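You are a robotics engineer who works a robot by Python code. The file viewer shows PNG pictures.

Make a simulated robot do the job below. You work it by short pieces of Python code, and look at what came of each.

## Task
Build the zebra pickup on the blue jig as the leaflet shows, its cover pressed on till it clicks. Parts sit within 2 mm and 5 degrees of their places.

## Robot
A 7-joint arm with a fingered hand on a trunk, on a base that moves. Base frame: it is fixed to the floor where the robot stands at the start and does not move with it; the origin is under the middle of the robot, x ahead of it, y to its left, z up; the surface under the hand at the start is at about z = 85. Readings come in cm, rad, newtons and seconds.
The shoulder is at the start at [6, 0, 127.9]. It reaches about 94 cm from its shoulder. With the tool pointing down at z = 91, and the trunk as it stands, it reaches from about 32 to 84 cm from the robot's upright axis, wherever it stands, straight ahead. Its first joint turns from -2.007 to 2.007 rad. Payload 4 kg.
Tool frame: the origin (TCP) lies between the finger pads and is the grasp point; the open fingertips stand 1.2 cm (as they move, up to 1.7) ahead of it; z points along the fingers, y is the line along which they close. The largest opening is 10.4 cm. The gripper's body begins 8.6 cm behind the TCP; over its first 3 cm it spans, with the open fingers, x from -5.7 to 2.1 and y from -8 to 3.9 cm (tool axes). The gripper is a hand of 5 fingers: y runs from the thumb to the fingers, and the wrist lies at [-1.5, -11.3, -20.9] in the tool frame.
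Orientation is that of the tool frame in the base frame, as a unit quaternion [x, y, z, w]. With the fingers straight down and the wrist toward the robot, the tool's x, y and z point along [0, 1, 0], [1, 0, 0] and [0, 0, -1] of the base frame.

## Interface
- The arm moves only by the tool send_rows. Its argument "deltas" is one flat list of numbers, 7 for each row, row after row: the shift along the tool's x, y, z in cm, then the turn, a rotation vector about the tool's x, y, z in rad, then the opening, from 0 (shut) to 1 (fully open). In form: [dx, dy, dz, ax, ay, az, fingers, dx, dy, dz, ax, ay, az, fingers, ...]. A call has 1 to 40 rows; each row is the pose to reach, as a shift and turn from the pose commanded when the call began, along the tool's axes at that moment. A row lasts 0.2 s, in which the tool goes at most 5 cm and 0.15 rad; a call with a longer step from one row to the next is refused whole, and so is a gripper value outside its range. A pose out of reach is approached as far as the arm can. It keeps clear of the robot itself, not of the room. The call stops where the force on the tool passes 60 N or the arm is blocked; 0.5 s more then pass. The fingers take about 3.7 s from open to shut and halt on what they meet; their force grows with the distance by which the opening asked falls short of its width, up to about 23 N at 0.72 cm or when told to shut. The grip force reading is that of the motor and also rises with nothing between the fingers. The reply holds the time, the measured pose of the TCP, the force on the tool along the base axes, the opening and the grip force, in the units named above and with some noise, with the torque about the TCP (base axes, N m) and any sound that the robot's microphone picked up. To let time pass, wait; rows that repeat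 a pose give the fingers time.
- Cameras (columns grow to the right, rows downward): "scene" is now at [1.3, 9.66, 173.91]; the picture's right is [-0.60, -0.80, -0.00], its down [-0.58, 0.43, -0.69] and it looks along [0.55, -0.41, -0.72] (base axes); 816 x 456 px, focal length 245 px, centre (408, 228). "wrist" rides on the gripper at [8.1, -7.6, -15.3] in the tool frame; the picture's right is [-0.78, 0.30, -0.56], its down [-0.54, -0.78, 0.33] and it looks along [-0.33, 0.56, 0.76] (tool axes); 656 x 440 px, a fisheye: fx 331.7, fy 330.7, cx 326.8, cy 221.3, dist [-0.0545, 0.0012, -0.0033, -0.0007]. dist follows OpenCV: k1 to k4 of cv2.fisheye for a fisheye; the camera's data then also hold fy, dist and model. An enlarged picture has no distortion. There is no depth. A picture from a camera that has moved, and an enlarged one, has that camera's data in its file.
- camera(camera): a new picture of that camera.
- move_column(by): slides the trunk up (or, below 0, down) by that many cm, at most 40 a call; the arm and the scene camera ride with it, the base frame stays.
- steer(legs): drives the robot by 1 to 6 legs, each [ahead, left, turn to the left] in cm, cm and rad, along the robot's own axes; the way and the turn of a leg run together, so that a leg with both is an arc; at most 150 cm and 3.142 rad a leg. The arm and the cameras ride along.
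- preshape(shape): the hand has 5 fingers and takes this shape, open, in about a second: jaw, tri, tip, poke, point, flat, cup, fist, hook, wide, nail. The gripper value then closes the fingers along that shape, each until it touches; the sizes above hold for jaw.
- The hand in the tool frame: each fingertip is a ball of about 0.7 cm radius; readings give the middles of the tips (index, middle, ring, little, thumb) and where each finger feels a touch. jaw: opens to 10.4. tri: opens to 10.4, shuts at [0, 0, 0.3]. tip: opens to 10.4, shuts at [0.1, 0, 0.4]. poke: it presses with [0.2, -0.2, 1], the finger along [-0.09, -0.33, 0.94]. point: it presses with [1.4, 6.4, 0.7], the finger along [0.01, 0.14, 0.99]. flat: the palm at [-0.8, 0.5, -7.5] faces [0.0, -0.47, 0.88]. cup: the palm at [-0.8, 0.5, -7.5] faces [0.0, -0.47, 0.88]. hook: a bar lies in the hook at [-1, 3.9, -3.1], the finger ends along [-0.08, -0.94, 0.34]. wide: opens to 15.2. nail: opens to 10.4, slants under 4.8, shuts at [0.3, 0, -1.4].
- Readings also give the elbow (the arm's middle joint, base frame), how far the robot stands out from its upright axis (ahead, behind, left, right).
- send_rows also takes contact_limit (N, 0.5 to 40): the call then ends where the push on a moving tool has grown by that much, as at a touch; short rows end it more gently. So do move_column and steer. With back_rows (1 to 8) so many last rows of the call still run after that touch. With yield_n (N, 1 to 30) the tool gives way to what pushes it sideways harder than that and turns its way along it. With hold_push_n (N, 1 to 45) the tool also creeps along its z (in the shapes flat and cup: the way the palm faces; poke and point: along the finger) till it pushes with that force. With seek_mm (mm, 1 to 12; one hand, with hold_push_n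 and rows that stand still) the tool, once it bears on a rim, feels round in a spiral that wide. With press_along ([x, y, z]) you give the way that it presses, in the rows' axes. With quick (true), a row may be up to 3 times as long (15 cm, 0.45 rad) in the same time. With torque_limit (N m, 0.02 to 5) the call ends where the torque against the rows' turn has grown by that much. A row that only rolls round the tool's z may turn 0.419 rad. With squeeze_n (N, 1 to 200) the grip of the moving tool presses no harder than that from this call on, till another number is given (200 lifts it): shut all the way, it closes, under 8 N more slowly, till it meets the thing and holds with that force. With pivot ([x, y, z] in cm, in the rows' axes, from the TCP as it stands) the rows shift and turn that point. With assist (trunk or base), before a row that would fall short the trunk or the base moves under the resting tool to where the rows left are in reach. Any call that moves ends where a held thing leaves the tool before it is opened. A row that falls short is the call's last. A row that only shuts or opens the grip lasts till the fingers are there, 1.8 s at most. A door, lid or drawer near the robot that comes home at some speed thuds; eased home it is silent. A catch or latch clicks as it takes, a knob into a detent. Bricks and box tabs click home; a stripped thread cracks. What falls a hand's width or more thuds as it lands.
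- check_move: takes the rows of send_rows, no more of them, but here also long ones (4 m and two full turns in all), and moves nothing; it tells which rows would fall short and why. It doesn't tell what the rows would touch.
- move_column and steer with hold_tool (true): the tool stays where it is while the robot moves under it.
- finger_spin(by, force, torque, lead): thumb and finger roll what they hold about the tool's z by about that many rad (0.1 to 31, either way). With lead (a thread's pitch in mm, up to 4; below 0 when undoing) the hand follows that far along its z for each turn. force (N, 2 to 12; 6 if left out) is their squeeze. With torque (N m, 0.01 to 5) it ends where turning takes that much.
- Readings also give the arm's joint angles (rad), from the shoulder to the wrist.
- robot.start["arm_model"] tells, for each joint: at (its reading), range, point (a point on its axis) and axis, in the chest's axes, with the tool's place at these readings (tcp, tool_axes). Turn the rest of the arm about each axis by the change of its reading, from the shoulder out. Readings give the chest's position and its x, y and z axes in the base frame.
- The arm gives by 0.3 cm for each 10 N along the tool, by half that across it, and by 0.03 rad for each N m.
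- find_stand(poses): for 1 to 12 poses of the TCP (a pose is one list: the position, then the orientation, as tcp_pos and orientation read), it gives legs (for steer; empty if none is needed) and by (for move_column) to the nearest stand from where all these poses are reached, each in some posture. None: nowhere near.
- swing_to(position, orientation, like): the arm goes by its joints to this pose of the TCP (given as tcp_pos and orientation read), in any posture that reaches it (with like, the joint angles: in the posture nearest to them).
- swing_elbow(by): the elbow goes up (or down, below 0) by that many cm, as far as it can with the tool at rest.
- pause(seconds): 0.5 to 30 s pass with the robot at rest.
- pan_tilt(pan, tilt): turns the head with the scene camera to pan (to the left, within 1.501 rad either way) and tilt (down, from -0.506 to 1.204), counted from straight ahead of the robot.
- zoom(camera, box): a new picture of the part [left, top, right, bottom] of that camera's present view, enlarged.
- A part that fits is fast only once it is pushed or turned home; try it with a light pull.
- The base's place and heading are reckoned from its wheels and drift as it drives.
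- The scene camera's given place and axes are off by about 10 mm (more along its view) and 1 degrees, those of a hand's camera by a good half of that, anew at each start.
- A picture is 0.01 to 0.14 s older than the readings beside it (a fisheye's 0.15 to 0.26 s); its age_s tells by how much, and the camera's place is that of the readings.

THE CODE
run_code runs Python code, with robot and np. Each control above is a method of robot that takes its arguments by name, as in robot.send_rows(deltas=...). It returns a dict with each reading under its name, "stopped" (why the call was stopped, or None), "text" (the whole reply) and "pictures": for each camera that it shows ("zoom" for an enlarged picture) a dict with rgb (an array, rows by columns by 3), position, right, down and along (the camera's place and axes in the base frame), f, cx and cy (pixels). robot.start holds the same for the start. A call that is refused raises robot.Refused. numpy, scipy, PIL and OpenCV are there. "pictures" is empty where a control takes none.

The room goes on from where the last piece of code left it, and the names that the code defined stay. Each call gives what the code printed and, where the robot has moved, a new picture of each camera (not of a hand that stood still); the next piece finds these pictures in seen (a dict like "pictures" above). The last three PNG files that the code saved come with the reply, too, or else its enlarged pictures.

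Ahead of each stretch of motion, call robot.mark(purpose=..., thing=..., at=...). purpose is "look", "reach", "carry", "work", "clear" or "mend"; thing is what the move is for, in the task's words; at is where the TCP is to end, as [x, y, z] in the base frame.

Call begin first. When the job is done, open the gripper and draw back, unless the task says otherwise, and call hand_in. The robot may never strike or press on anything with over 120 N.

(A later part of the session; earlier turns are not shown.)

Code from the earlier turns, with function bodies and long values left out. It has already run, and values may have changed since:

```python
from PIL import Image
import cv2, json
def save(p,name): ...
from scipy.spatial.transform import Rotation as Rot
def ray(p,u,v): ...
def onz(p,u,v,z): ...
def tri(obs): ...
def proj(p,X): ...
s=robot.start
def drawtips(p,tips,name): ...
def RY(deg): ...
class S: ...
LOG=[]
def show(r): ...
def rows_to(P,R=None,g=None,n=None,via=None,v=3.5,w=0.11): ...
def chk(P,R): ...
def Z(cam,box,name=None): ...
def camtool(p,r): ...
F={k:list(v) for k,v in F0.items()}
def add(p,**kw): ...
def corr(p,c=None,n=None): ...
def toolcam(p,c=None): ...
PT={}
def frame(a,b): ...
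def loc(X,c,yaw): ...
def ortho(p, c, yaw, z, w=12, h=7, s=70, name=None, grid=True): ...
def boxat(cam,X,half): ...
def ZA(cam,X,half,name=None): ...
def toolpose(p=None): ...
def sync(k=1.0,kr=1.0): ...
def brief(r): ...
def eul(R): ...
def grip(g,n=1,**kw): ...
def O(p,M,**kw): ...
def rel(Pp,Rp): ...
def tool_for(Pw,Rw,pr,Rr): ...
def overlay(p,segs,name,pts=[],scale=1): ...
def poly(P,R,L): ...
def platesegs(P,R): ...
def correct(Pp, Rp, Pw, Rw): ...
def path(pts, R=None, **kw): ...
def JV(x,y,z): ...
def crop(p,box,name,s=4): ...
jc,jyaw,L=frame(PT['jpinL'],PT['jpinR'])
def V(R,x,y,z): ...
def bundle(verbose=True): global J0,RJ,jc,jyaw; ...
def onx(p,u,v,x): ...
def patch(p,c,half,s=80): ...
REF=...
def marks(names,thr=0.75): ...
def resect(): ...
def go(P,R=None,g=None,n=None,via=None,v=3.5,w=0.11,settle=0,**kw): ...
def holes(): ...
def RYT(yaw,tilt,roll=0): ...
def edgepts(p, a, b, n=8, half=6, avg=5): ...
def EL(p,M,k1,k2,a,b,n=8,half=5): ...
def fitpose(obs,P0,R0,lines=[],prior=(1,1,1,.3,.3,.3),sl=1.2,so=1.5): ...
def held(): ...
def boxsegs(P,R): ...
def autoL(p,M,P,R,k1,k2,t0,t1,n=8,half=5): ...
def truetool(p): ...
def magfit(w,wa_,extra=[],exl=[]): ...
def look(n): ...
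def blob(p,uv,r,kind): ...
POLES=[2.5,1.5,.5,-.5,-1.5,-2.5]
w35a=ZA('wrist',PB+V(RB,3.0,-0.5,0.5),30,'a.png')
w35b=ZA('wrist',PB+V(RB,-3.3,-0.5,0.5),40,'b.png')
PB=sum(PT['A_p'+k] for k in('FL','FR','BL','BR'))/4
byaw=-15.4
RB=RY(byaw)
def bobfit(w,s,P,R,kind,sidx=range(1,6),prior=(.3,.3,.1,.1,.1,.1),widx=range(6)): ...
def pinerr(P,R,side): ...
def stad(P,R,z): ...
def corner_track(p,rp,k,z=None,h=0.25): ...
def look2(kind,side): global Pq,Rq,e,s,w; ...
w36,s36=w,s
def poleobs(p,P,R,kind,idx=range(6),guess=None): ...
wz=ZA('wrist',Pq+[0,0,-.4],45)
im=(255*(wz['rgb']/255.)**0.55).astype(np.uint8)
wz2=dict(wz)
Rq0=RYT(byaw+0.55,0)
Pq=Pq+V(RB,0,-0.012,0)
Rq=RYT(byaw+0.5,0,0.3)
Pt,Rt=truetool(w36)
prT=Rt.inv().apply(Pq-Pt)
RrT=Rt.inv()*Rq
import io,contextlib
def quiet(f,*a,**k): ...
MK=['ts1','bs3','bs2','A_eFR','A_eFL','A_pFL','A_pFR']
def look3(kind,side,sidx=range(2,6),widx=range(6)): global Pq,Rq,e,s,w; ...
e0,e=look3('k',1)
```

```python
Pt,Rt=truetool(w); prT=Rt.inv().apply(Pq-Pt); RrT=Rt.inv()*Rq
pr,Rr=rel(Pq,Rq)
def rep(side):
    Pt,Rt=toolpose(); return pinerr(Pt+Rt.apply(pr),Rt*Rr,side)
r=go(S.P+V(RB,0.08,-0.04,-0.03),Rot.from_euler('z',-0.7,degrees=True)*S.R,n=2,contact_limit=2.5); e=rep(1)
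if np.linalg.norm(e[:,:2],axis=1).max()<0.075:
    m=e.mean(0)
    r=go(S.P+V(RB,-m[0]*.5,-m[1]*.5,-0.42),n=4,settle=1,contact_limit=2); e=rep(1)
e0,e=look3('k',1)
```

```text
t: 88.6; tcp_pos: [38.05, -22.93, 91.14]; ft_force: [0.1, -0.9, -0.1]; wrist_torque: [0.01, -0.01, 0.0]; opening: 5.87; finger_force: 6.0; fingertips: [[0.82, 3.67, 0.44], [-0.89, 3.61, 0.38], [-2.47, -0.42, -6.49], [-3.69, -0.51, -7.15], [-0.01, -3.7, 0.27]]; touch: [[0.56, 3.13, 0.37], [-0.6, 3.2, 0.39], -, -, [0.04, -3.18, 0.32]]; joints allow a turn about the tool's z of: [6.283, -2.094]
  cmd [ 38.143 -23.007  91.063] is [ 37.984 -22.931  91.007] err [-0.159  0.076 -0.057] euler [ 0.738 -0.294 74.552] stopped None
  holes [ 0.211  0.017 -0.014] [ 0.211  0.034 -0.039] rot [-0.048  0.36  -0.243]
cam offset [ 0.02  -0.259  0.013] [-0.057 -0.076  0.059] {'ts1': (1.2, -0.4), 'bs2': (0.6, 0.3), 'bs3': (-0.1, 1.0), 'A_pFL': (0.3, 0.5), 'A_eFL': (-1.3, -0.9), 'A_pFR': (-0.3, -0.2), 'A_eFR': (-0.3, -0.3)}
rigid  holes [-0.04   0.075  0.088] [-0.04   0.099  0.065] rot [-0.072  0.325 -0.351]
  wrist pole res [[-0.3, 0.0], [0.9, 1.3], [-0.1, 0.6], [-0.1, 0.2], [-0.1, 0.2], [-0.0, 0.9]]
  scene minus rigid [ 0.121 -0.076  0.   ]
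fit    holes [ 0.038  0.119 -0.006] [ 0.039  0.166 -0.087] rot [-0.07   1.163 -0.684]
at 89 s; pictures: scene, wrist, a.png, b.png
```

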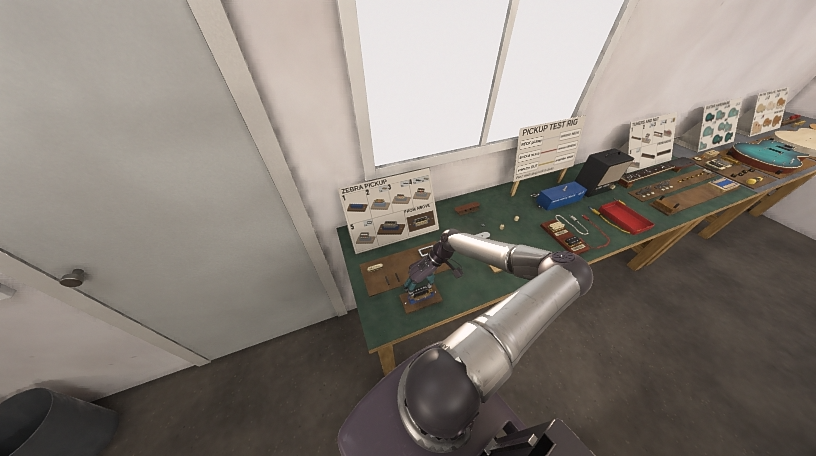

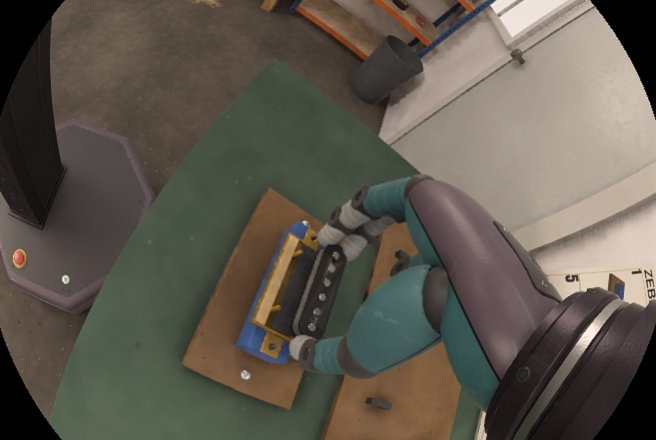

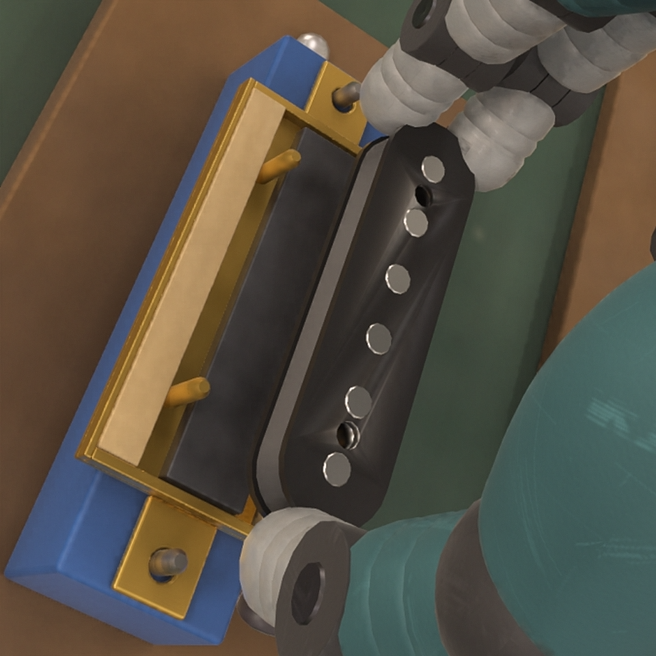

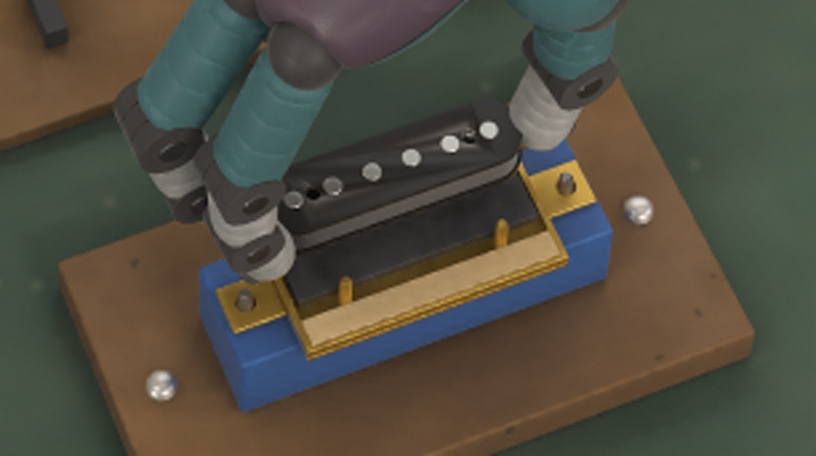

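```python
brief(robot.pause(seconds=0.5)); print(toolpose()[0]); rep(1)
e0,e=look3('k',1)
```

```text
t: 89.1; tcp_pos: [38.05, -22.93, 91.15]; ft_force: [0.6, 0.2, -0.9]; mean force: [0.16, 0.22, -0.65]; wrist_torque: [0.0, 0.0, -0.01]; opening: 5.86; finger_force: 6.4; fingertips: [[0.82, 3.67, 0.44], [-0.89, 3.61, 0.38], [-2.47, -0.42, -6.49], [-3.69, -0.51, -7.15], [-0.01, -3.7, 0.27]]; touch: [[0.59, 3.19, 0.41], [-0.56, 3.21, 0.36], -, -, [-0.04, -3.21, 0.31]]
[ 37.985 -22.928  91.018]
  holes [ 0.213  0.017 -0.002] [ 0.214  0.036 -0.027] rot [-0.069  0.352 -0.279]
cam offset [ 0.01  -0.117 -0.024] [ 0.001 -0.059 -0.008] {'ts1': (1.2, -0.4), 'bs2': (0.5, -0.0), 'bs3': (-0.1, 1.2), 'A_pFL': (0.7, 0.7), 'A_eFL': (-1.3, -0.8), 'A_pFR': (-0.6, -0.2), 'A_eFR': (-0.3, -0.5)}
rigid  holes [0.102 0.028 0.067] [0.102 0.05  0.041] rot [-0.06   0.368 -0.321]
  wrist pole res [[-0.6, 0.6], [1.1, 1.7], [-0.1, 1.8], [-0.1, 1.7], [-0.3, 1.7], [0.3, 2.7]]
  scene minus rigid [-0.02  -0.014  0.   ]
fit    holes [0.089 0.008 0.097] [ 0.089 -0.005  0.119] rot [-0.06  -0.311  0.186]
at 89 s; pictures: scene, wrist, a.png, b.png
```

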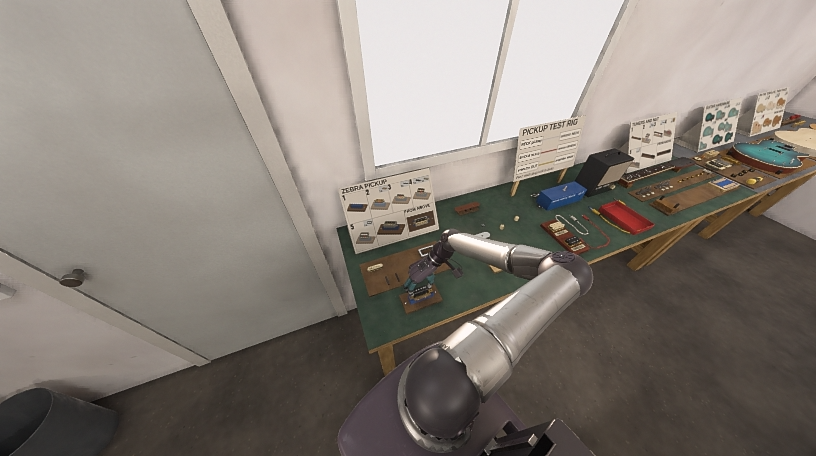

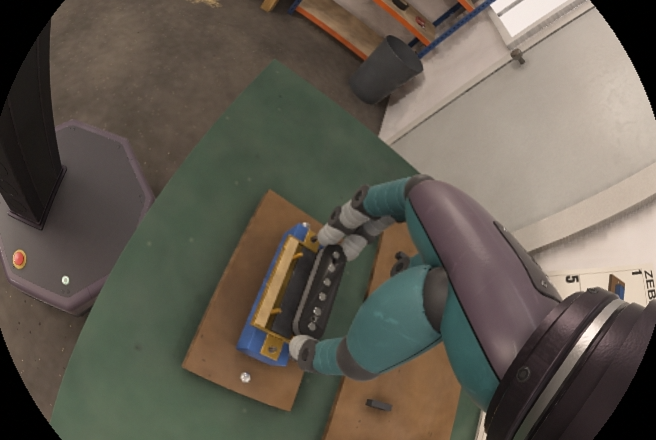

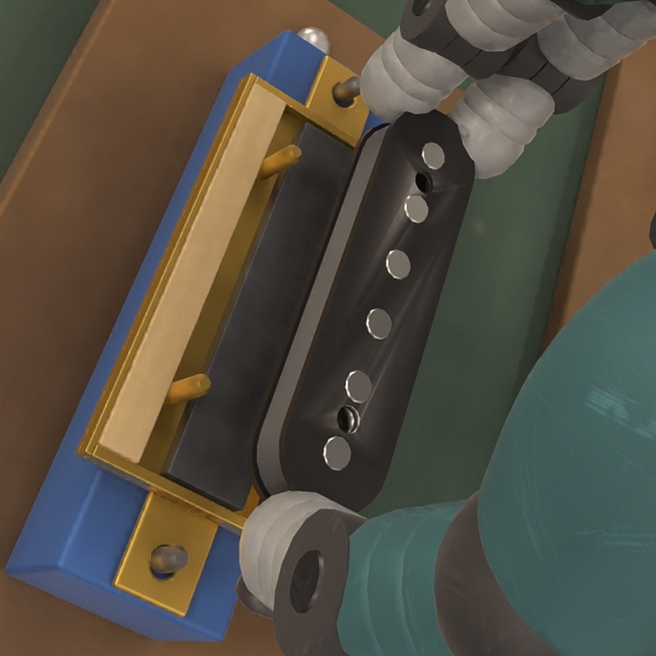

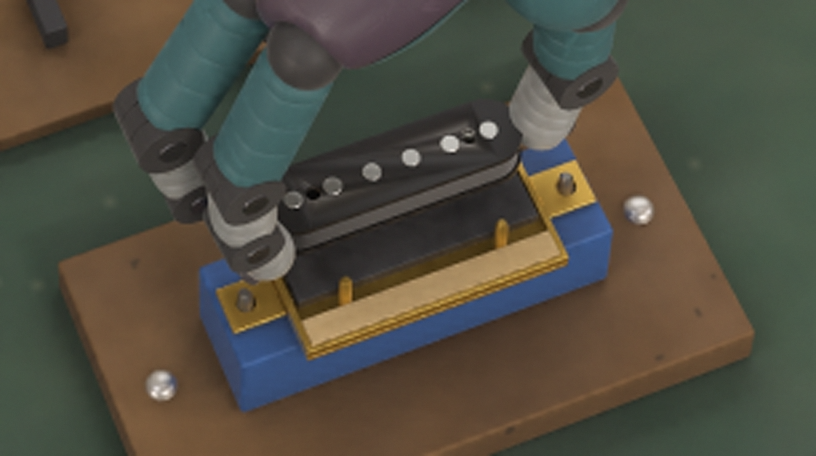

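```python
Pt,Rt=truetool(w); prT=Rt.inv().apply(Pq-Pt); RrT=Rt.inv()*Rq
r=go(S.P+V(RB,-0.06,0,-0.42),via=[S.P+V(RB,-0.06,0,-0.1)],n=5,settle=2,contact_limit=2)
e0,e=look3('k',1)
```

```text
t: 90.6; tcp_pos: [38.07, -23.06, 90.76]; ft_force: [0.6, 0.6, -0.9]; mean force: [0.47, 0.39, -0.48]; wrist_torque: [-0.01, -0.01, 0.0]; opening: 5.86; finger_force: 6.0; fingertips: [[0.82, 3.67, 0.44], [-0.89, 3.61, 0.38], [-2.47, -0.42, -6.49], [-3.69, -0.51, -7.15], [-0.01, -3.7, 0.27]]; touch: [[0.63, 3.23, 0.48], [-0.63, 3.14, 0.44], -, -, [-0.01, -3.2, 0.29]]; joints allow a turn about the tool's z of: [6.283, -2.094]
  cmd [ 38.127 -23.064  90.643] is [ 37.971 -23.166  90.707] err [-0.156 -0.102  0.064] euler [ 0.78  -0.339 74.611] stopped None
cam offset [ 0.024  0.036 -0.042] [ 0.076 -0.033  0.003] {'ts1': (0.4, 0.2), 'bs2': (0.3, -0.4), 'bs3': (-0.2, -0.1), 'A_pFL': (0.5, 0.5), 'A_eFL': (-0.9, -1.1), 'A_pFR': (-0.3, 0.1), 'A_eFR': (0.1, 0.5)}
rigid  holes [ 0.029  0.013 -0.225] [ 0.029  0.002 -0.211] rot [ 0.047 -0.192  0.152]
  wrist pole res [[-0.2, -0.3], [1.4, 1.1], [0.4, 0.3], [0.2, 0.1], [0.4, 0.0], [0.3, 0.8]]
  scene minus rigid [ 0.017 -0.018 -0.   ]
fit    holes [ 0.04   0.014 -0.244] [ 0.04   0.003 -0.232] rot [ 0.047 -0.172  0.166]
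at 91 s; pictures: scene, wrist, a.png, b.png
```

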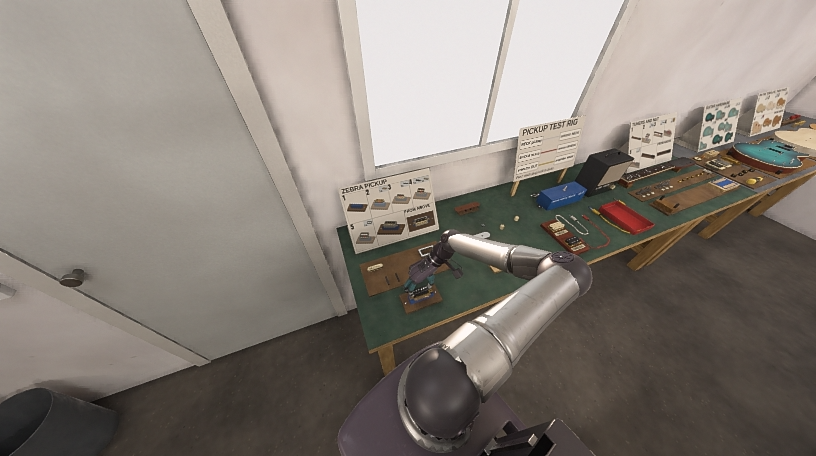

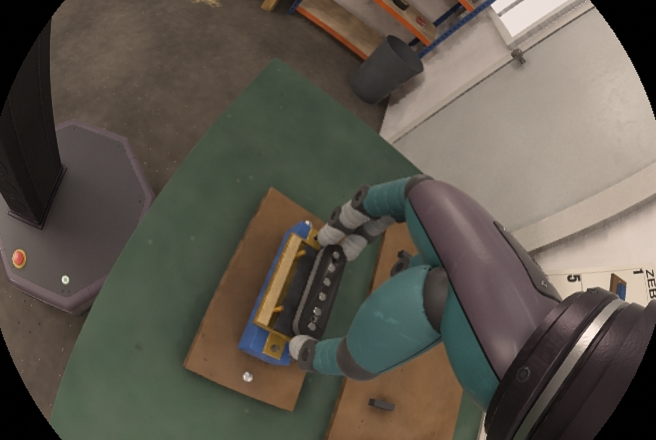

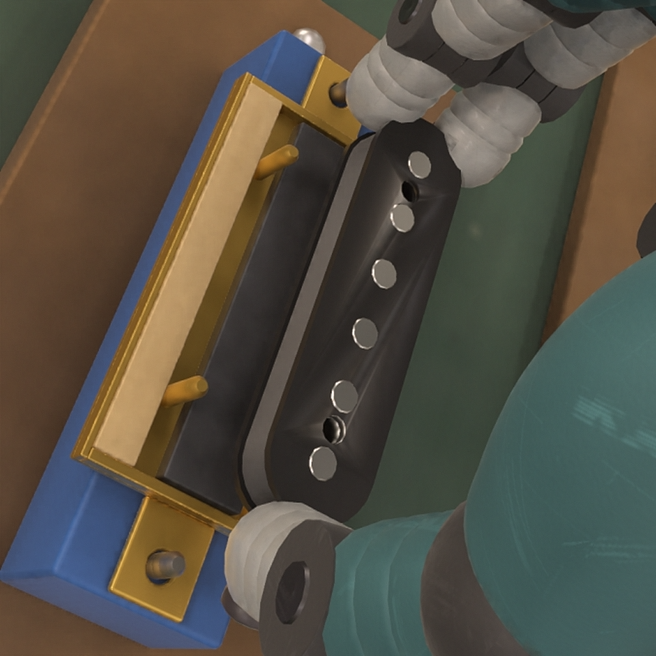

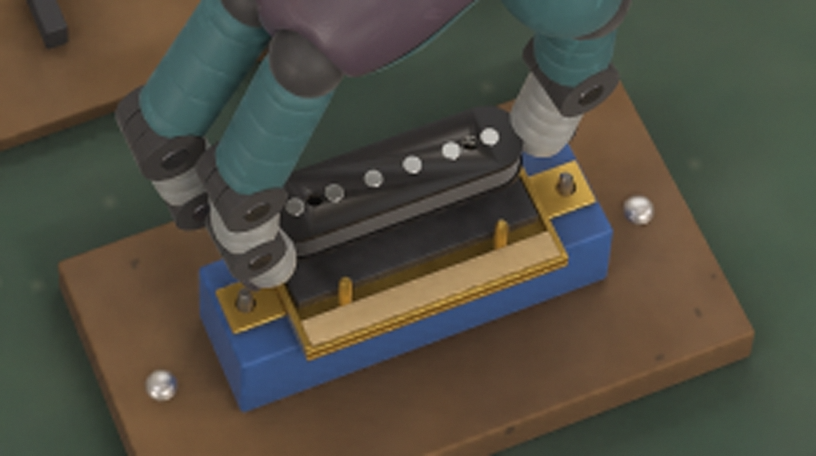

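```python
Pc=S.P.copy()
r=go(S.P+V(RB,-0.01,0,-0.68),n=5,settle=1,contact_limit=2.5)
e0,e=look3('k',1)
```

```text
t: 93.3; tcp_pos: [38.11, -23.14, 90.18]; ft_force: [-0.6, 0.4, 0.1]; wrist_torque: [-0.02, 0.01, 0.03]; opening: 5.87; finger_force: 5.6; fingertips: [[0.82, 3.67, 0.44], [-0.89, 3.61, 0.38], [-2.47, -0.42, -6.49], [-3.69, -0.51, -7.15], [0.04, -3.82, 0.31]]; touch: [[0.61, 3.29, 0.37], [-0.61, 3.17, 0.36], -, -, [0.14, -3.23, 0.33]]; joints allow a turn about the tool's z of: [6.283, -2.094]; stopped in row 6: the force on the tool changed by as much as was asked; the commanded pose now lies on the row's line, as far along as the tool got
  cmd [ 38.124 -23.074  89.963] is [ 38.016 -23.158  89.935] err [-0.108 -0.084 -0.028] euler [ 0.641 -0.33  74.615] stopped stopped in row 6: the force on the tool changed by as much as was asked; the commanded pose now lies on the row's line, as far along as the tool got
cam offset [-0.001 -0.024  0.1  ] [ 0.105 -0.089 -0.003] {'ts1': (0.7, 0.0), 'bs2': (0.3, -0.3), 'bs3': (-0.2, -0.2), 'A_pFL': (-0.0, 0.1), 'A_eFL': (-0.6, -1.0), 'A_pFR': (-0.2, -0.0), 'A_eFR': (0.1, 1.3)}
rigid  holes [-0.003  0.063 -0.842] [-0.003  0.053 -0.831] rot [-0.139 -0.158  0.155]
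  wrist pole res [[-0.3, -0.0], [1.0, 0.9], [0.3, 0.5], [0.4, -0.1], [0.2, -0.3], [0.7, 0.6]]
  scene minus rigid [-0.022 -0.007  0.   ]
fit    holes [-0.013  0.049 -0.822] [-0.013  0.033 -0.81 ] rot [-0.139 -0.162  0.234]
at 93 s; pictures: scene, wrist, a.png, b.png
```

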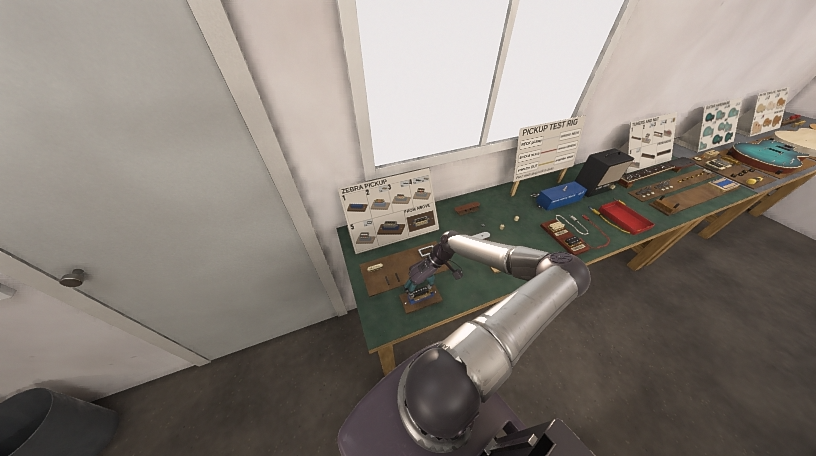

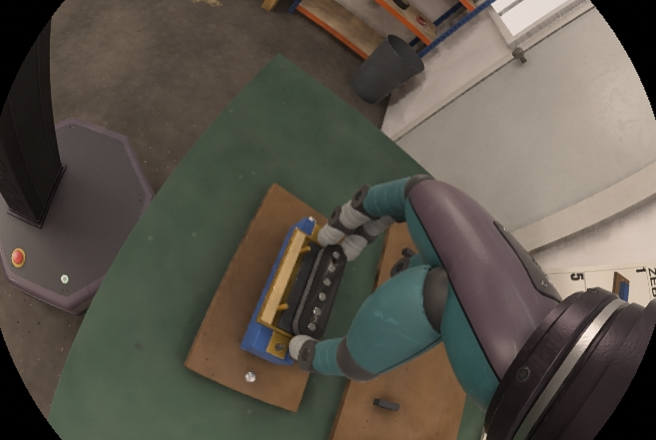

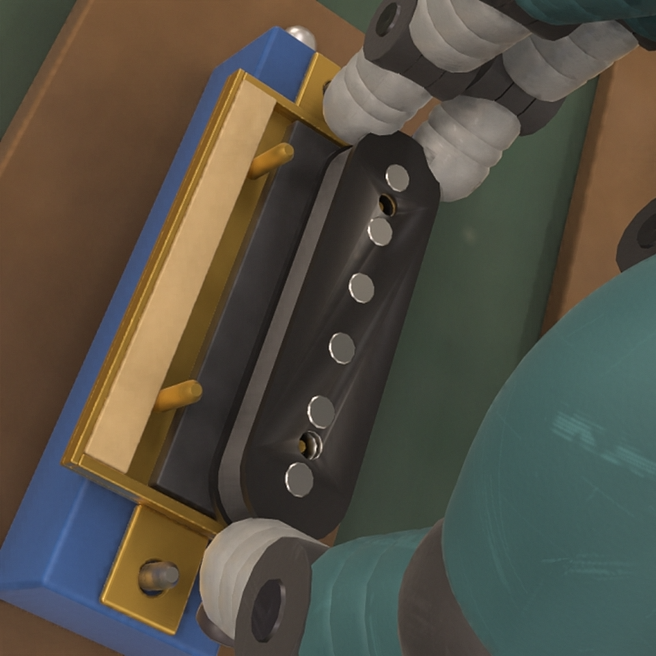

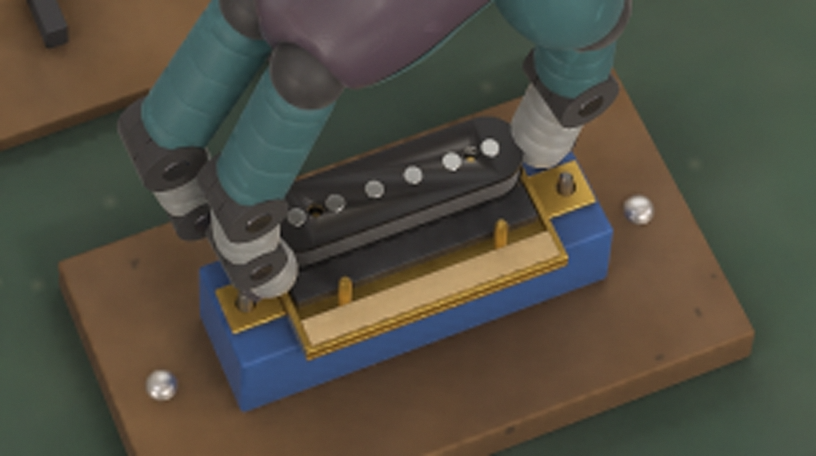

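```python
cc,cyaw,L2=frame(PT['crL'],PT['crR']); RC=RY(cyaw+90); GC=cc+V(RY(cyaw),-0.08,0.015,0); GC[2]=86.76
robot.mark(purpose='clear',thing='black bobbin',at=[float(S.P[0]),float(S.P[1]),93.0])
r=grip(0.63,n=1)
robot.mark(purpose='reach',thing='cream bobbin',at=[float(x) for x in GC])
A=GC+[0,0,1.5]
r=go(A,RC,g=0.73,via=[S.P+[0,0,7],A+[0,0,7]],n=15,settle=2)
quiet(marks,['crL','crR','spot1','spot2','spot4']); resect()
w40=ZA('wrist',cc,75,'a.png'); Pt,Rt=truetool(w40); print('in tool',Rt.inv().apply(cc-Pt),Pt,eul(Rt),cyaw)
s40=ZA('scene',jc+[0,0,.5],14,'b.png')
```

```text
t: 94.3; tcp_pos: [38.08, -23.19, 90.18]; ft_force: [-0.4, -1.6, 0.6]; mean force: [-0.41, -0.22, 0.43]; wrist_torque: [-0.03, 0.03, 0.05]; opening: 6.45; finger_force: 0.1; fingertips: [[0.77, 3.81, 0.44], [-0.93, 3.94, 0.38], [-2.47, -0.42, -6.49], [-3.69, -0.51, -7.15], [-0.03, -4.08, 0.26]]; touch: [[0.86, 4.11, 1.07], -, -, -, -]; joints allow a turn about the tool's z of: [6.283, -2.094]
  is [ 37.963 -23.297  90.144] [ 0.749 -0.36  74.585]
t: 99.0; tcp_pos: [59.73, -15.86, 88.63]; ft_force: [-0.1, 0.2, -0.1]; mean force: [0.08, -0.01, -0.09]; wrist_torque: [-0.01, -0.02, 0.02]; opening: 7.48; finger_force: 0.2; fingertips: [[0.9, 4.53, 0.41], [-0.94, 4.47, 0.39], [-2.59, -0.75, -5.54], [-3.55, -0.79, -6.14], [-0.01, -4.5, 0.33]]; joints allow a turn about the tool's z of: [4.538, -1.396]
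  cmd [ 59.759 -16.043  88.26 ] is [ 59.715 -15.722  88.58 ] err [-0.044  0.32   0.32 ] euler [ 0.087  0.055 75.229] stopped None
cam offset [ 0.022 -0.099 -0.053] [-0.081  0.004 -0.026] {'crL': (-0.3, -0.1), 'spot1': (0.3, 0.2)}
in tool [-0.058 -0.098  1.952] [ 59.738 -15.848  88.52 ] [ 0.07   0.134 75.203] -15.335616207311384
at 99 s; pictures: scene, wrist, a.png, b.png
```

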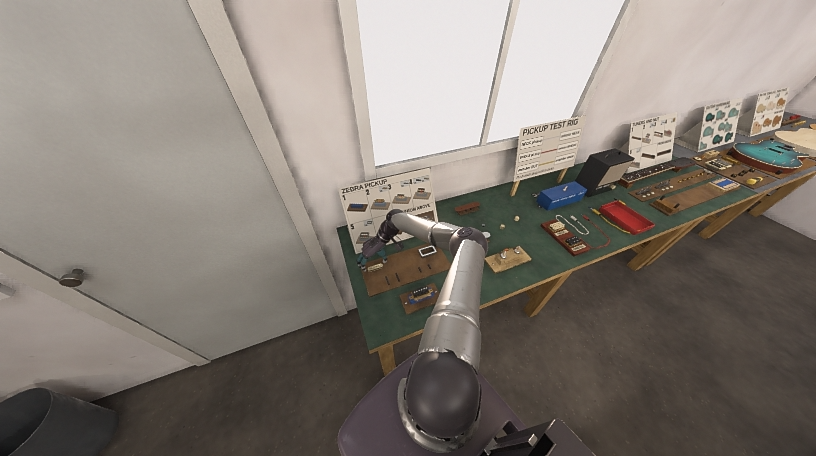

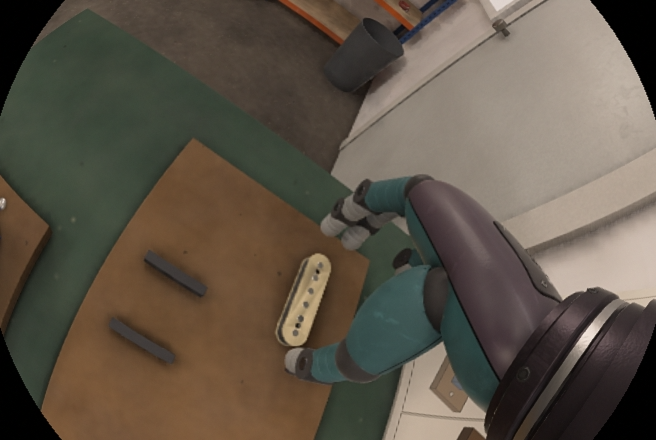

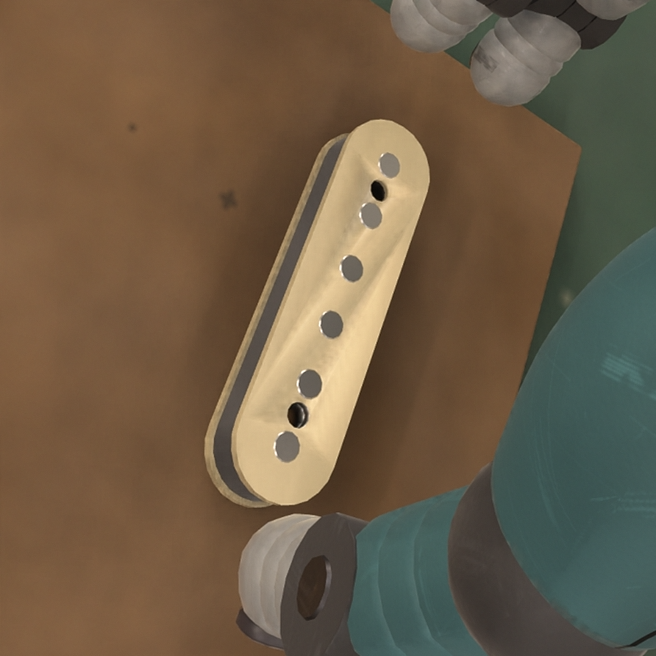

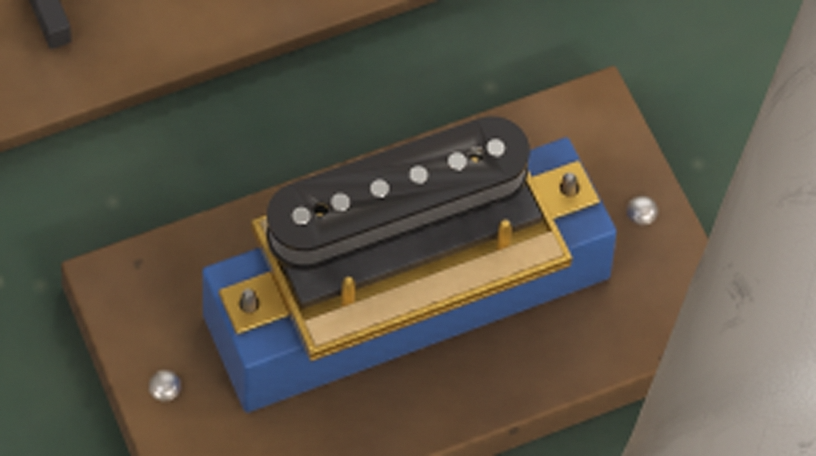

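```python
r=go(S.P+V(RC,-0.05,-0.1,-1.68),Rot.from_euler('z',-0.45,degrees=True)*S.R,g=0.71,n=5,settle=1,contact_limit=3)
quiet(marks,['crL','crR','spot1']); resect()
w41=ZA('wrist',cc,75,'a.png'); Pt,Rt=truetool(w41); d=Rt.inv().apply(cc-Pt); print('in tool',d,Pt,eul(Rt),cyaw)
```

```text
t: 100.4; tcp_pos: [59.86, -15.94, 86.71]; ft_force: [-0.5, -0.3, 0.1]; wrist_torque: [0.02, -0.01, 0.01]; opening: 7.33; finger_force: 0.0; fingertips: [[0.93, 4.42, 0.38], [-0.88, 4.46, 0.43], [-2.59, -0.75, -5.54], [-3.55, -0.79, -6.14], [-0.11, -4.45, 0.28]]; touch: [-, [-1.27, 4.4, 1.2], -, -, -]; joints allow a turn about the tool's z of: [4.538, -1.222]
  cmd [ 59.781 -16.152  86.58 ] is [ 59.703 -16.129  86.775] err [-0.078  0.024  0.195] euler [ 0.172  0.081 74.667] stopped None
cam offset [0.016 0.055 0.105] [ 0.059 -0.061  0.029] {'crL': (0.8, -0.3), 'spot1': (-0.6, 0.2)}
in tool [-0.008  0.096  0.329] [ 59.734 -16.052  86.897] [ 0.128  0.009 74.696] -15.335616207311384
at 100 s; pictures: scene, wrist, a.png
```

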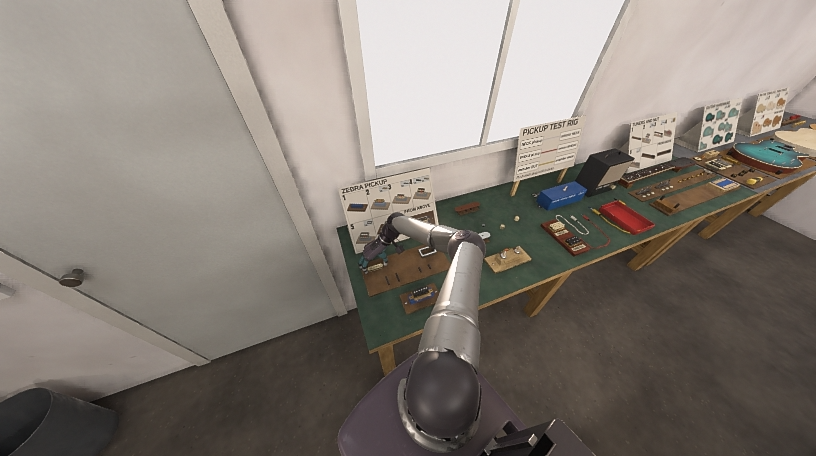

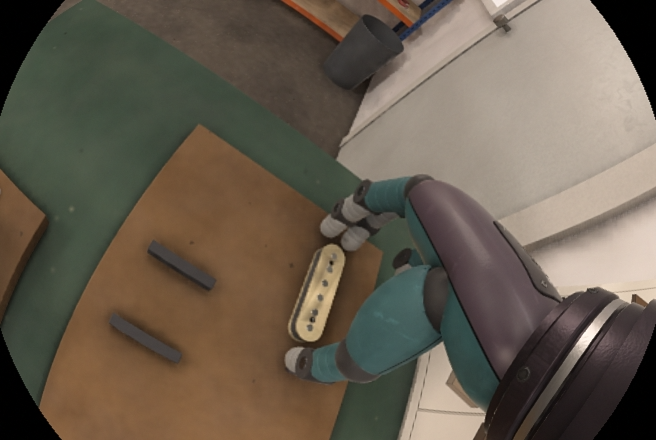

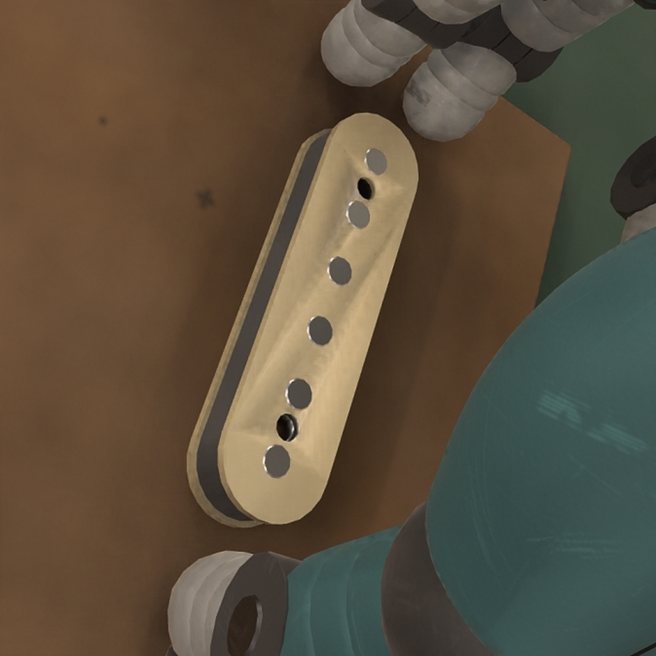

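```python
P=S.P+np.array([0.0,0.0,-0.07])
r=path([(P,0.68),(P,0.0),(P,0.0),(P,0.0)],squeeze_n=6)
w42=ZA('wrist',cc,75,'c.png'); quiet(marks,['crL','spot1']); F['crL']=[o for o in F['crL'] if o[0]['stop']!=len(LOG)]; resect()
o=[(p,m,c+.5) for p,m,c in poleobs(w42,cc,RY(cyaw),'c')]; Pk2,Rk2=fitpose(o,cc,RY(cyaw),prior=(1,1,.03,.001,.01,1),so=0.7)
Pt,Rt=truetool(w42); prT=Rt.inv().apply(Pk2-Pt); RrT=Rt.inv()*Rk2; print('in tool',prT,Pt)
ok=5.6<r['opening']<6.4 and r['finger_force']>4 and all(r['touch'][i] is not None for i in (0,1,4))
if ok:
    T=PB+V(RB,0,-0.93,1.35+0.5+1.044)
    Pt,Rt=tool_for(T,RB,prT+[0,-0.04,-0.06],RrT); print(Pt,eul(Rt))
    robot.mark(purpose='carry',thing='cream bobbin',at=[float(Pt[0]),float(Pt[1]),90.3])
    S.P=S.P+[-0.03,0.05,0.12]; S.R=Rot.from_euler('z',0.4,degrees=True)*S.R
    r=go(Pt,Rt,via=[S.P+[0,0,9],Pt+[1,0,5]],n=16,settle=3)
    MK=['ts1','bs3','bs2','A_eFR','A_eFL']
    e0,e=look3('c',-1)
```

```text
t: 101.6; tcp_pos: [59.9, -15.89, 86.7]; ft_force: [-0.6, 1.4, 2.3]; mean force: [-0.14, 0.68, 2.29]; wrist_torque: [0.01, -0.01, 0.0]; opening: 5.95; finger_force: 6.1; fingertips: [[0.87, 3.69, 0.44], [-0.86, 3.7, 0.41], [-2.49, -0.63, -6.37], [-3.59, -0.69, -6.88], [0.04, -3.71, 0.31]]; touch: [[0.6, 3.32, 0.38], [-0.88, 3.53, 0.79], -, -, [0.08, -3.35, 0.55]]; joints allow a turn about the tool's z of: [4.538, -1.047]
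  cmd [ 59.781 -16.152  86.51 ] is [ 59.739 -16.073  86.764] err [-0.042  0.079  0.254] euler [ 0.159  0.026 74.681] stopped None
cam offset [0.024 0.034 0.025] [ 0.03  -0.025  0.005] {'spot1': (0.1, -0.0)}
pose [ 59.845 -15.815  86.574] euler [  0.323  -0.001 -15.002] rel(x,y,z deg) [ 0.     0.323 -0.333] sd [0.02  0.01  0.029] [0.057 0.37  0.243] 
 res [-0.6 -0.3  0.7  1.2 -0.1  0.  -0.2 -0.2  0.3 -0.3 -0.1  0. ]
in tool [-0.017  0.227  0.223] [ 59.769 -16.03   86.796]
[ 36.245 -22.704  91.58 ] [ 0.142  0.314 74.289]
t: 105.5; tcp_pos: [36.35, -22.74, 91.78]; ft_force: [-0.8, -0.8, 0.4]; mean force: [-0.03, 0.03, -0.43]; wrist_torque: [-0.02, 0.03, -0.02]; opening: 5.81; finger_force: 5.6; fingertips: [[0.87, 3.69, 0.44], [-0.86, 3.7, 0.41], [-2.64, -0.51, -6.51], [-3.7, -0.61, -7.0], [0.11, -3.85, 0.3]]; touch: [[0.57, 3.15, 0.47], [-0.65, 3.15, 0.43], -, -, [-0.04, -3.06, 0.26]]; joints allow a turn about the tool's z of: [6.283, -2.094]
  cmd [ 36.245 -22.704  91.58 ] is [ 36.168 -22.63   91.63 ] err [-0.077  0.074  0.05 ] euler [ 0.095  0.651 74.149] stopped None
cam offset [-0.003 -0.084  0.057] [ 0.094 -0.032 -0.062] {'ts1': (0.1, -0.6), 'bs2': (0.4, -0.7), 'bs3': (0.1, 0.3), 'A_eFR': (-0.6, 0.9)}
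rigid  holes [ 0.021 -0.097  0.702] [ 0.021 -0.111  0.718] rot [-0.05  -0.239  0.202]
  wrist pole res [[-1.0, -0.8], [-0.1, 0.8], [-0.5, 0.2], [-0.6, -0.1], [-0.0, 0.6], [-0.4, 0.8]]
  scene minus rigid [-0.026 -0.009 -0.   ]
fit    holes [-0.005 -0.103  0.731] [-0.005 -0.151  0.788] rot [-0.05  -0.813  0.692]
at 106 s; pictures: scene, wrist, c.png, a.png, b.png
```

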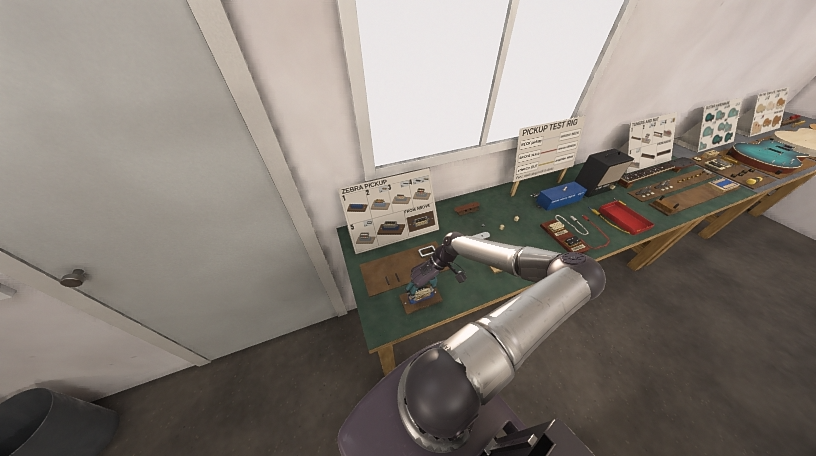

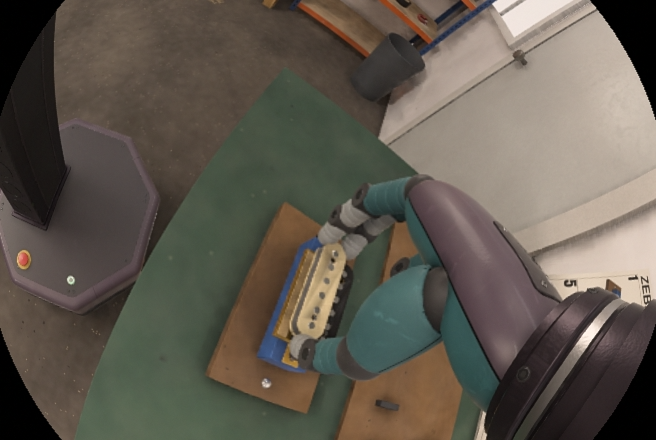

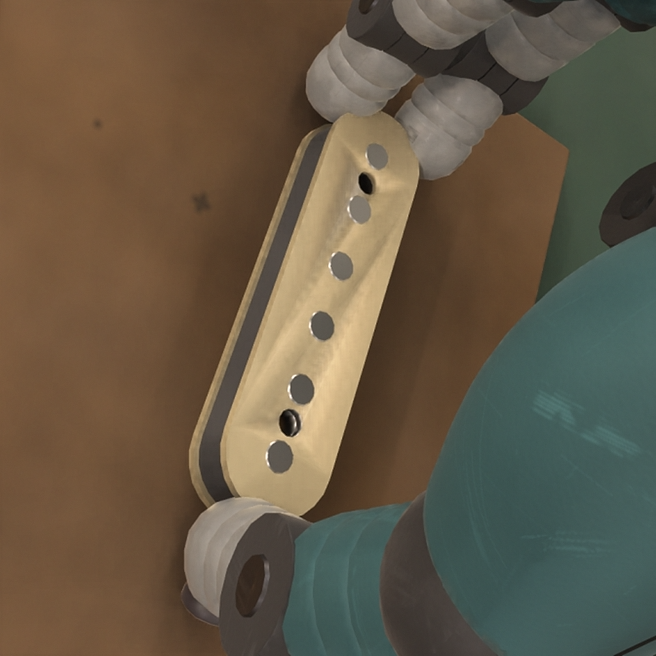

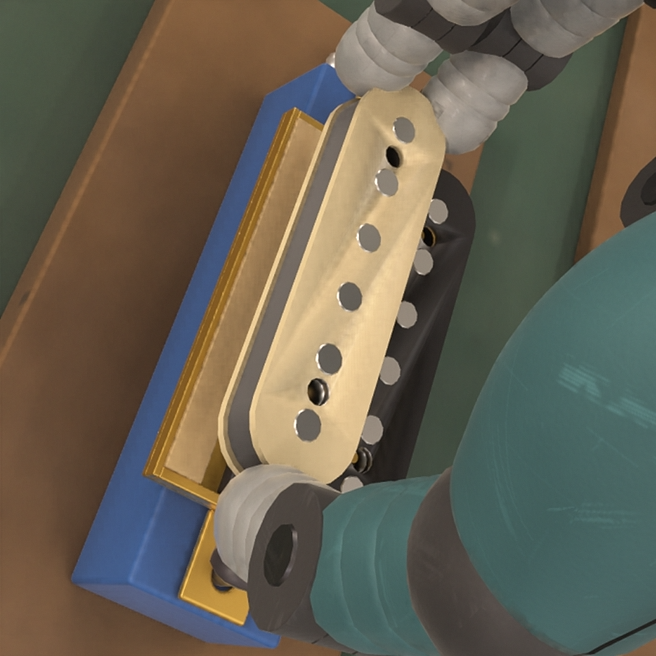

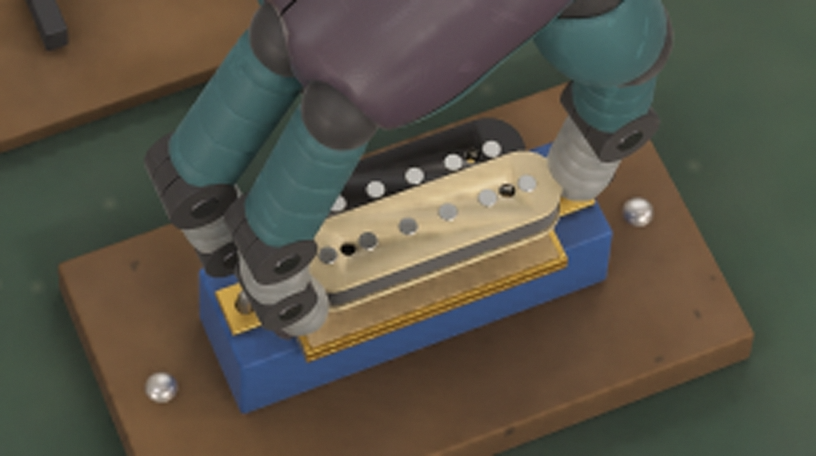

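```python
w43,s43=w,s
q=corr(s40)
for k,uv in dict(screwL=(165,386),screwR=(643,211),jpinL=(250,293),jpinR=(571,178),A_pFL=(349,279),A_pFR=(506,222)).items(): print(k,loc(onz(q,*uv,PT[k][2]),PT[k],byaw))
Pb=PB+V(RB,0,0.888,1.355)
o=[(p,m,c+.5) for p,m,c in poleobs(s40,Pb,RB,'k')]
print('black',[np.round(loc(onz(q,*c,Pb[2]),Pb+RB.apply(m),byaw)[:2],3) for p,m,c in o])
q=corr(w43); print('black back edge',[np.round(loc(onz(q,*(c+.5),Pb[2]),PB,byaw)[:2],3) for c in edgepts(w43,(470,245),(418,425),4,6)])
za=ZA('wrist',PB+V(RB,-3.6,-1.2,0),32,'a.png'); zb=ZA('wrist',PB+V(RB,3.3,-1.5,0.3),30,'b.png')
def track(p,rp,uv,z,h=.22):
    X=onz(corr(rp),*uv,z); T=patch(rp,X,h); I=patch(p,X,h+0.3)
    m=cv2.matchTemplate(cv2.GaussianBlur(I,(0,0),1.0),cv2.GaussianBlur(T,(0,0),1.0),cv2.TM_CCOEFF_NORMED); _,mx,_,(i,j)=cv2.minMaxLoc(m)
    return round(mx,2),loc(np.array([i/80-.3,j/80-.3,0]),np.zeros(3),byaw)
print('rFR',track(za,w35b,(192,228),88.78),'eFR',track(za,w35b,(232,439),88.52),'jFRb',track(za,w35b,(55,416),86.15),'rFL',track(zb,w35a,(204,218),88.78),'jFLb',track(zb,w35a,(160,206),86.15))
```

```text
screwL [-0.009 -0.012 -0.   ]
screwR [-0.03  -0.026 -0.   ]
jpinL [-0.029 -0.015 -0.   ]
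jpinR [-0.003 -0.035 -0.   ]
A_pFL [-0.01   0.043 -0.   ]
A_pFR [-0.023  0.023 -0.   ]
black [array([-0.083,  0.106]), array([-0.08 ,  0.091]), array([-0.082,  0.084]), array([-0.085,  0.075]), array([-0.087,  0.064]), array([-0.089,  0.054])]
black back edge [array([2.254, 1.897]), array([1.074, 1.884]), array([-0.041,  1.872]), array([-1.095,  1.86 ])]
rFR (0.95, array([ 0.015,  0.009, -0.   ])) eFR (0.95, array([ 0.,  0., -0.])) jFRb (0.98, array([-0.012,  0.003, -0.   ])) rFL (0.98, array([ 0.003,  0.012, -0.   ])) jFLb (0.97, array([-0.012,  0.003, -0.   ]))
at 106 s; pictures: a.png, b.png
```

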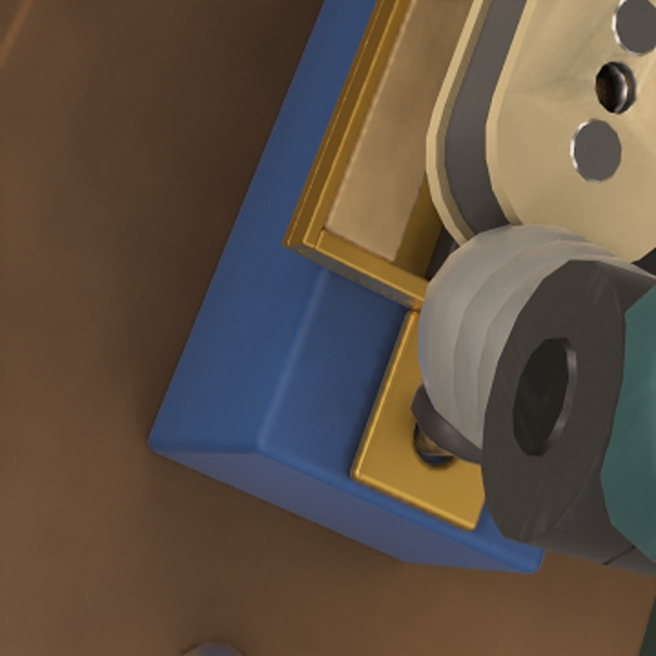

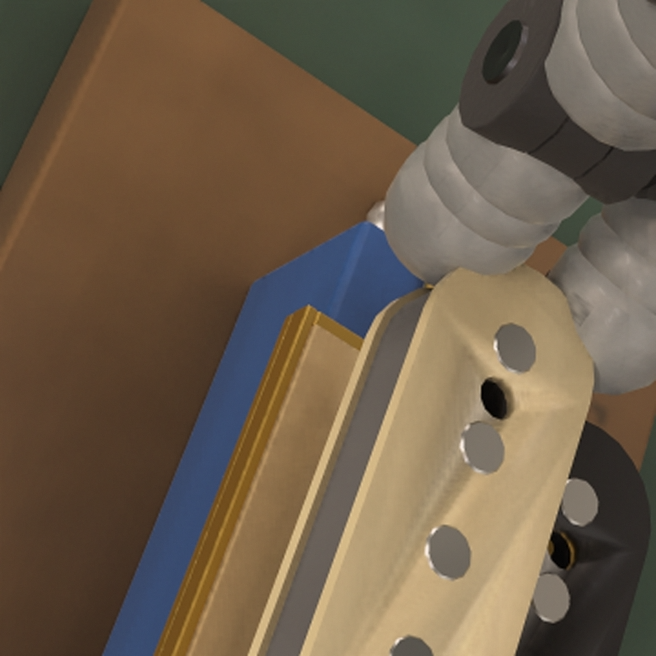

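```python
add(w35a,jFLb_=(160,206)); add(w35b,A_rFR_=(192,228),jFRb_=(55,416)); add(w35a,A_rFL_=(204,218))
for k,p,z in(('jFLb_',w35a,86.15),('jFRb_',w35b,86.15),('A_rFR_',w35b,88.78),('A_rFL_',w35a,88.78)):
    o=F[k][0]; PT[k]=onz(corr(p),o[1],o[2],z); REF[k]=(p,.25)
MK=['ts1','bs3','bs2','A_eFR','jFLb_','jFRb_','A_rFR_','A_rFL_']
Pt,Rt=truetool(w43); prT=Rt.inv().apply(Pq-Pt); RrT=Rt.inv()*Rq
Rn=RB*Rot.from_rotvec(np.radians([0,0.4,-0.45]))*RB.inv()*S.R
r=go(S.P+V(RB,0.02,0.09,-0.6),Rn,n=5,settle=3,contact_limit=2)
e0,e=look3('c',-1)
```

```text
t: 107.3; tcp_pos: [36.25, -22.59, 91.21]; ft_force: [-0.3, 0.2, -0.4]; mean force: [-0.2, 0.16, -0.48]; wrist_torque: [0.01, 0.01, 0.01]; opening: 5.81; finger_force: 6.1; fingertips: [[0.87, 3.69, 0.44], [-0.86, 3.7, 0.41], [-2.64, -0.51, -6.51], [-3.7, -0.61, -7.0], [0.11, -3.85, 0.3]]; touch: [[0.6, 3.21, 0.43], [-0.61, 3.18, 0.34], -, -, [-0.02, -3.14, 0.3]]; joints allow a turn about the tool's z of: [6.283, -2.094]
  cmd [ 36.337 -22.709  90.98 ] is [ 36.23  -22.483  91.086] err [-0.108  0.226  0.107] euler [-0.056 -0.064 74.693] stopped None
cam offset [ 0.006 -0.146 -0.044] [ 0.108  0.036 -0.034] {'ts1': (0.0, -0.8), 'bs2': (-0.0, 0.7), 'bs3': (1.0, -1.7), 'A_eFR': (0.3, 1.4), 'jFLb_': (-0.2, 0.1), 'A_rFR_': (-1.0, 0.8), 'jFRb_': (-0.0, -1.3), 'A_rFL_': (-0.2, 0.4)}
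rigid  holes [ 0.114 -0.102  0.104] [ 0.114 -0.11   0.111] rot [-0.135 -0.102  0.119]
  wrist pole res [[-0.6, -0.5], [0.2, 0.4], [-0.3, 0.1], [-0.4, -0.5], [-0.0, -0.2], [-0.6, -0.0]]
  scene minus rigid [-0.017 -0.004 -0.   ]
fit    holes [ 0.095 -0.11   0.125] [ 0.096 -0.127  0.149] rot [-0.135 -0.333  0.238]
at 107 s; pictures: scene, wrist, a.png, b.png
```

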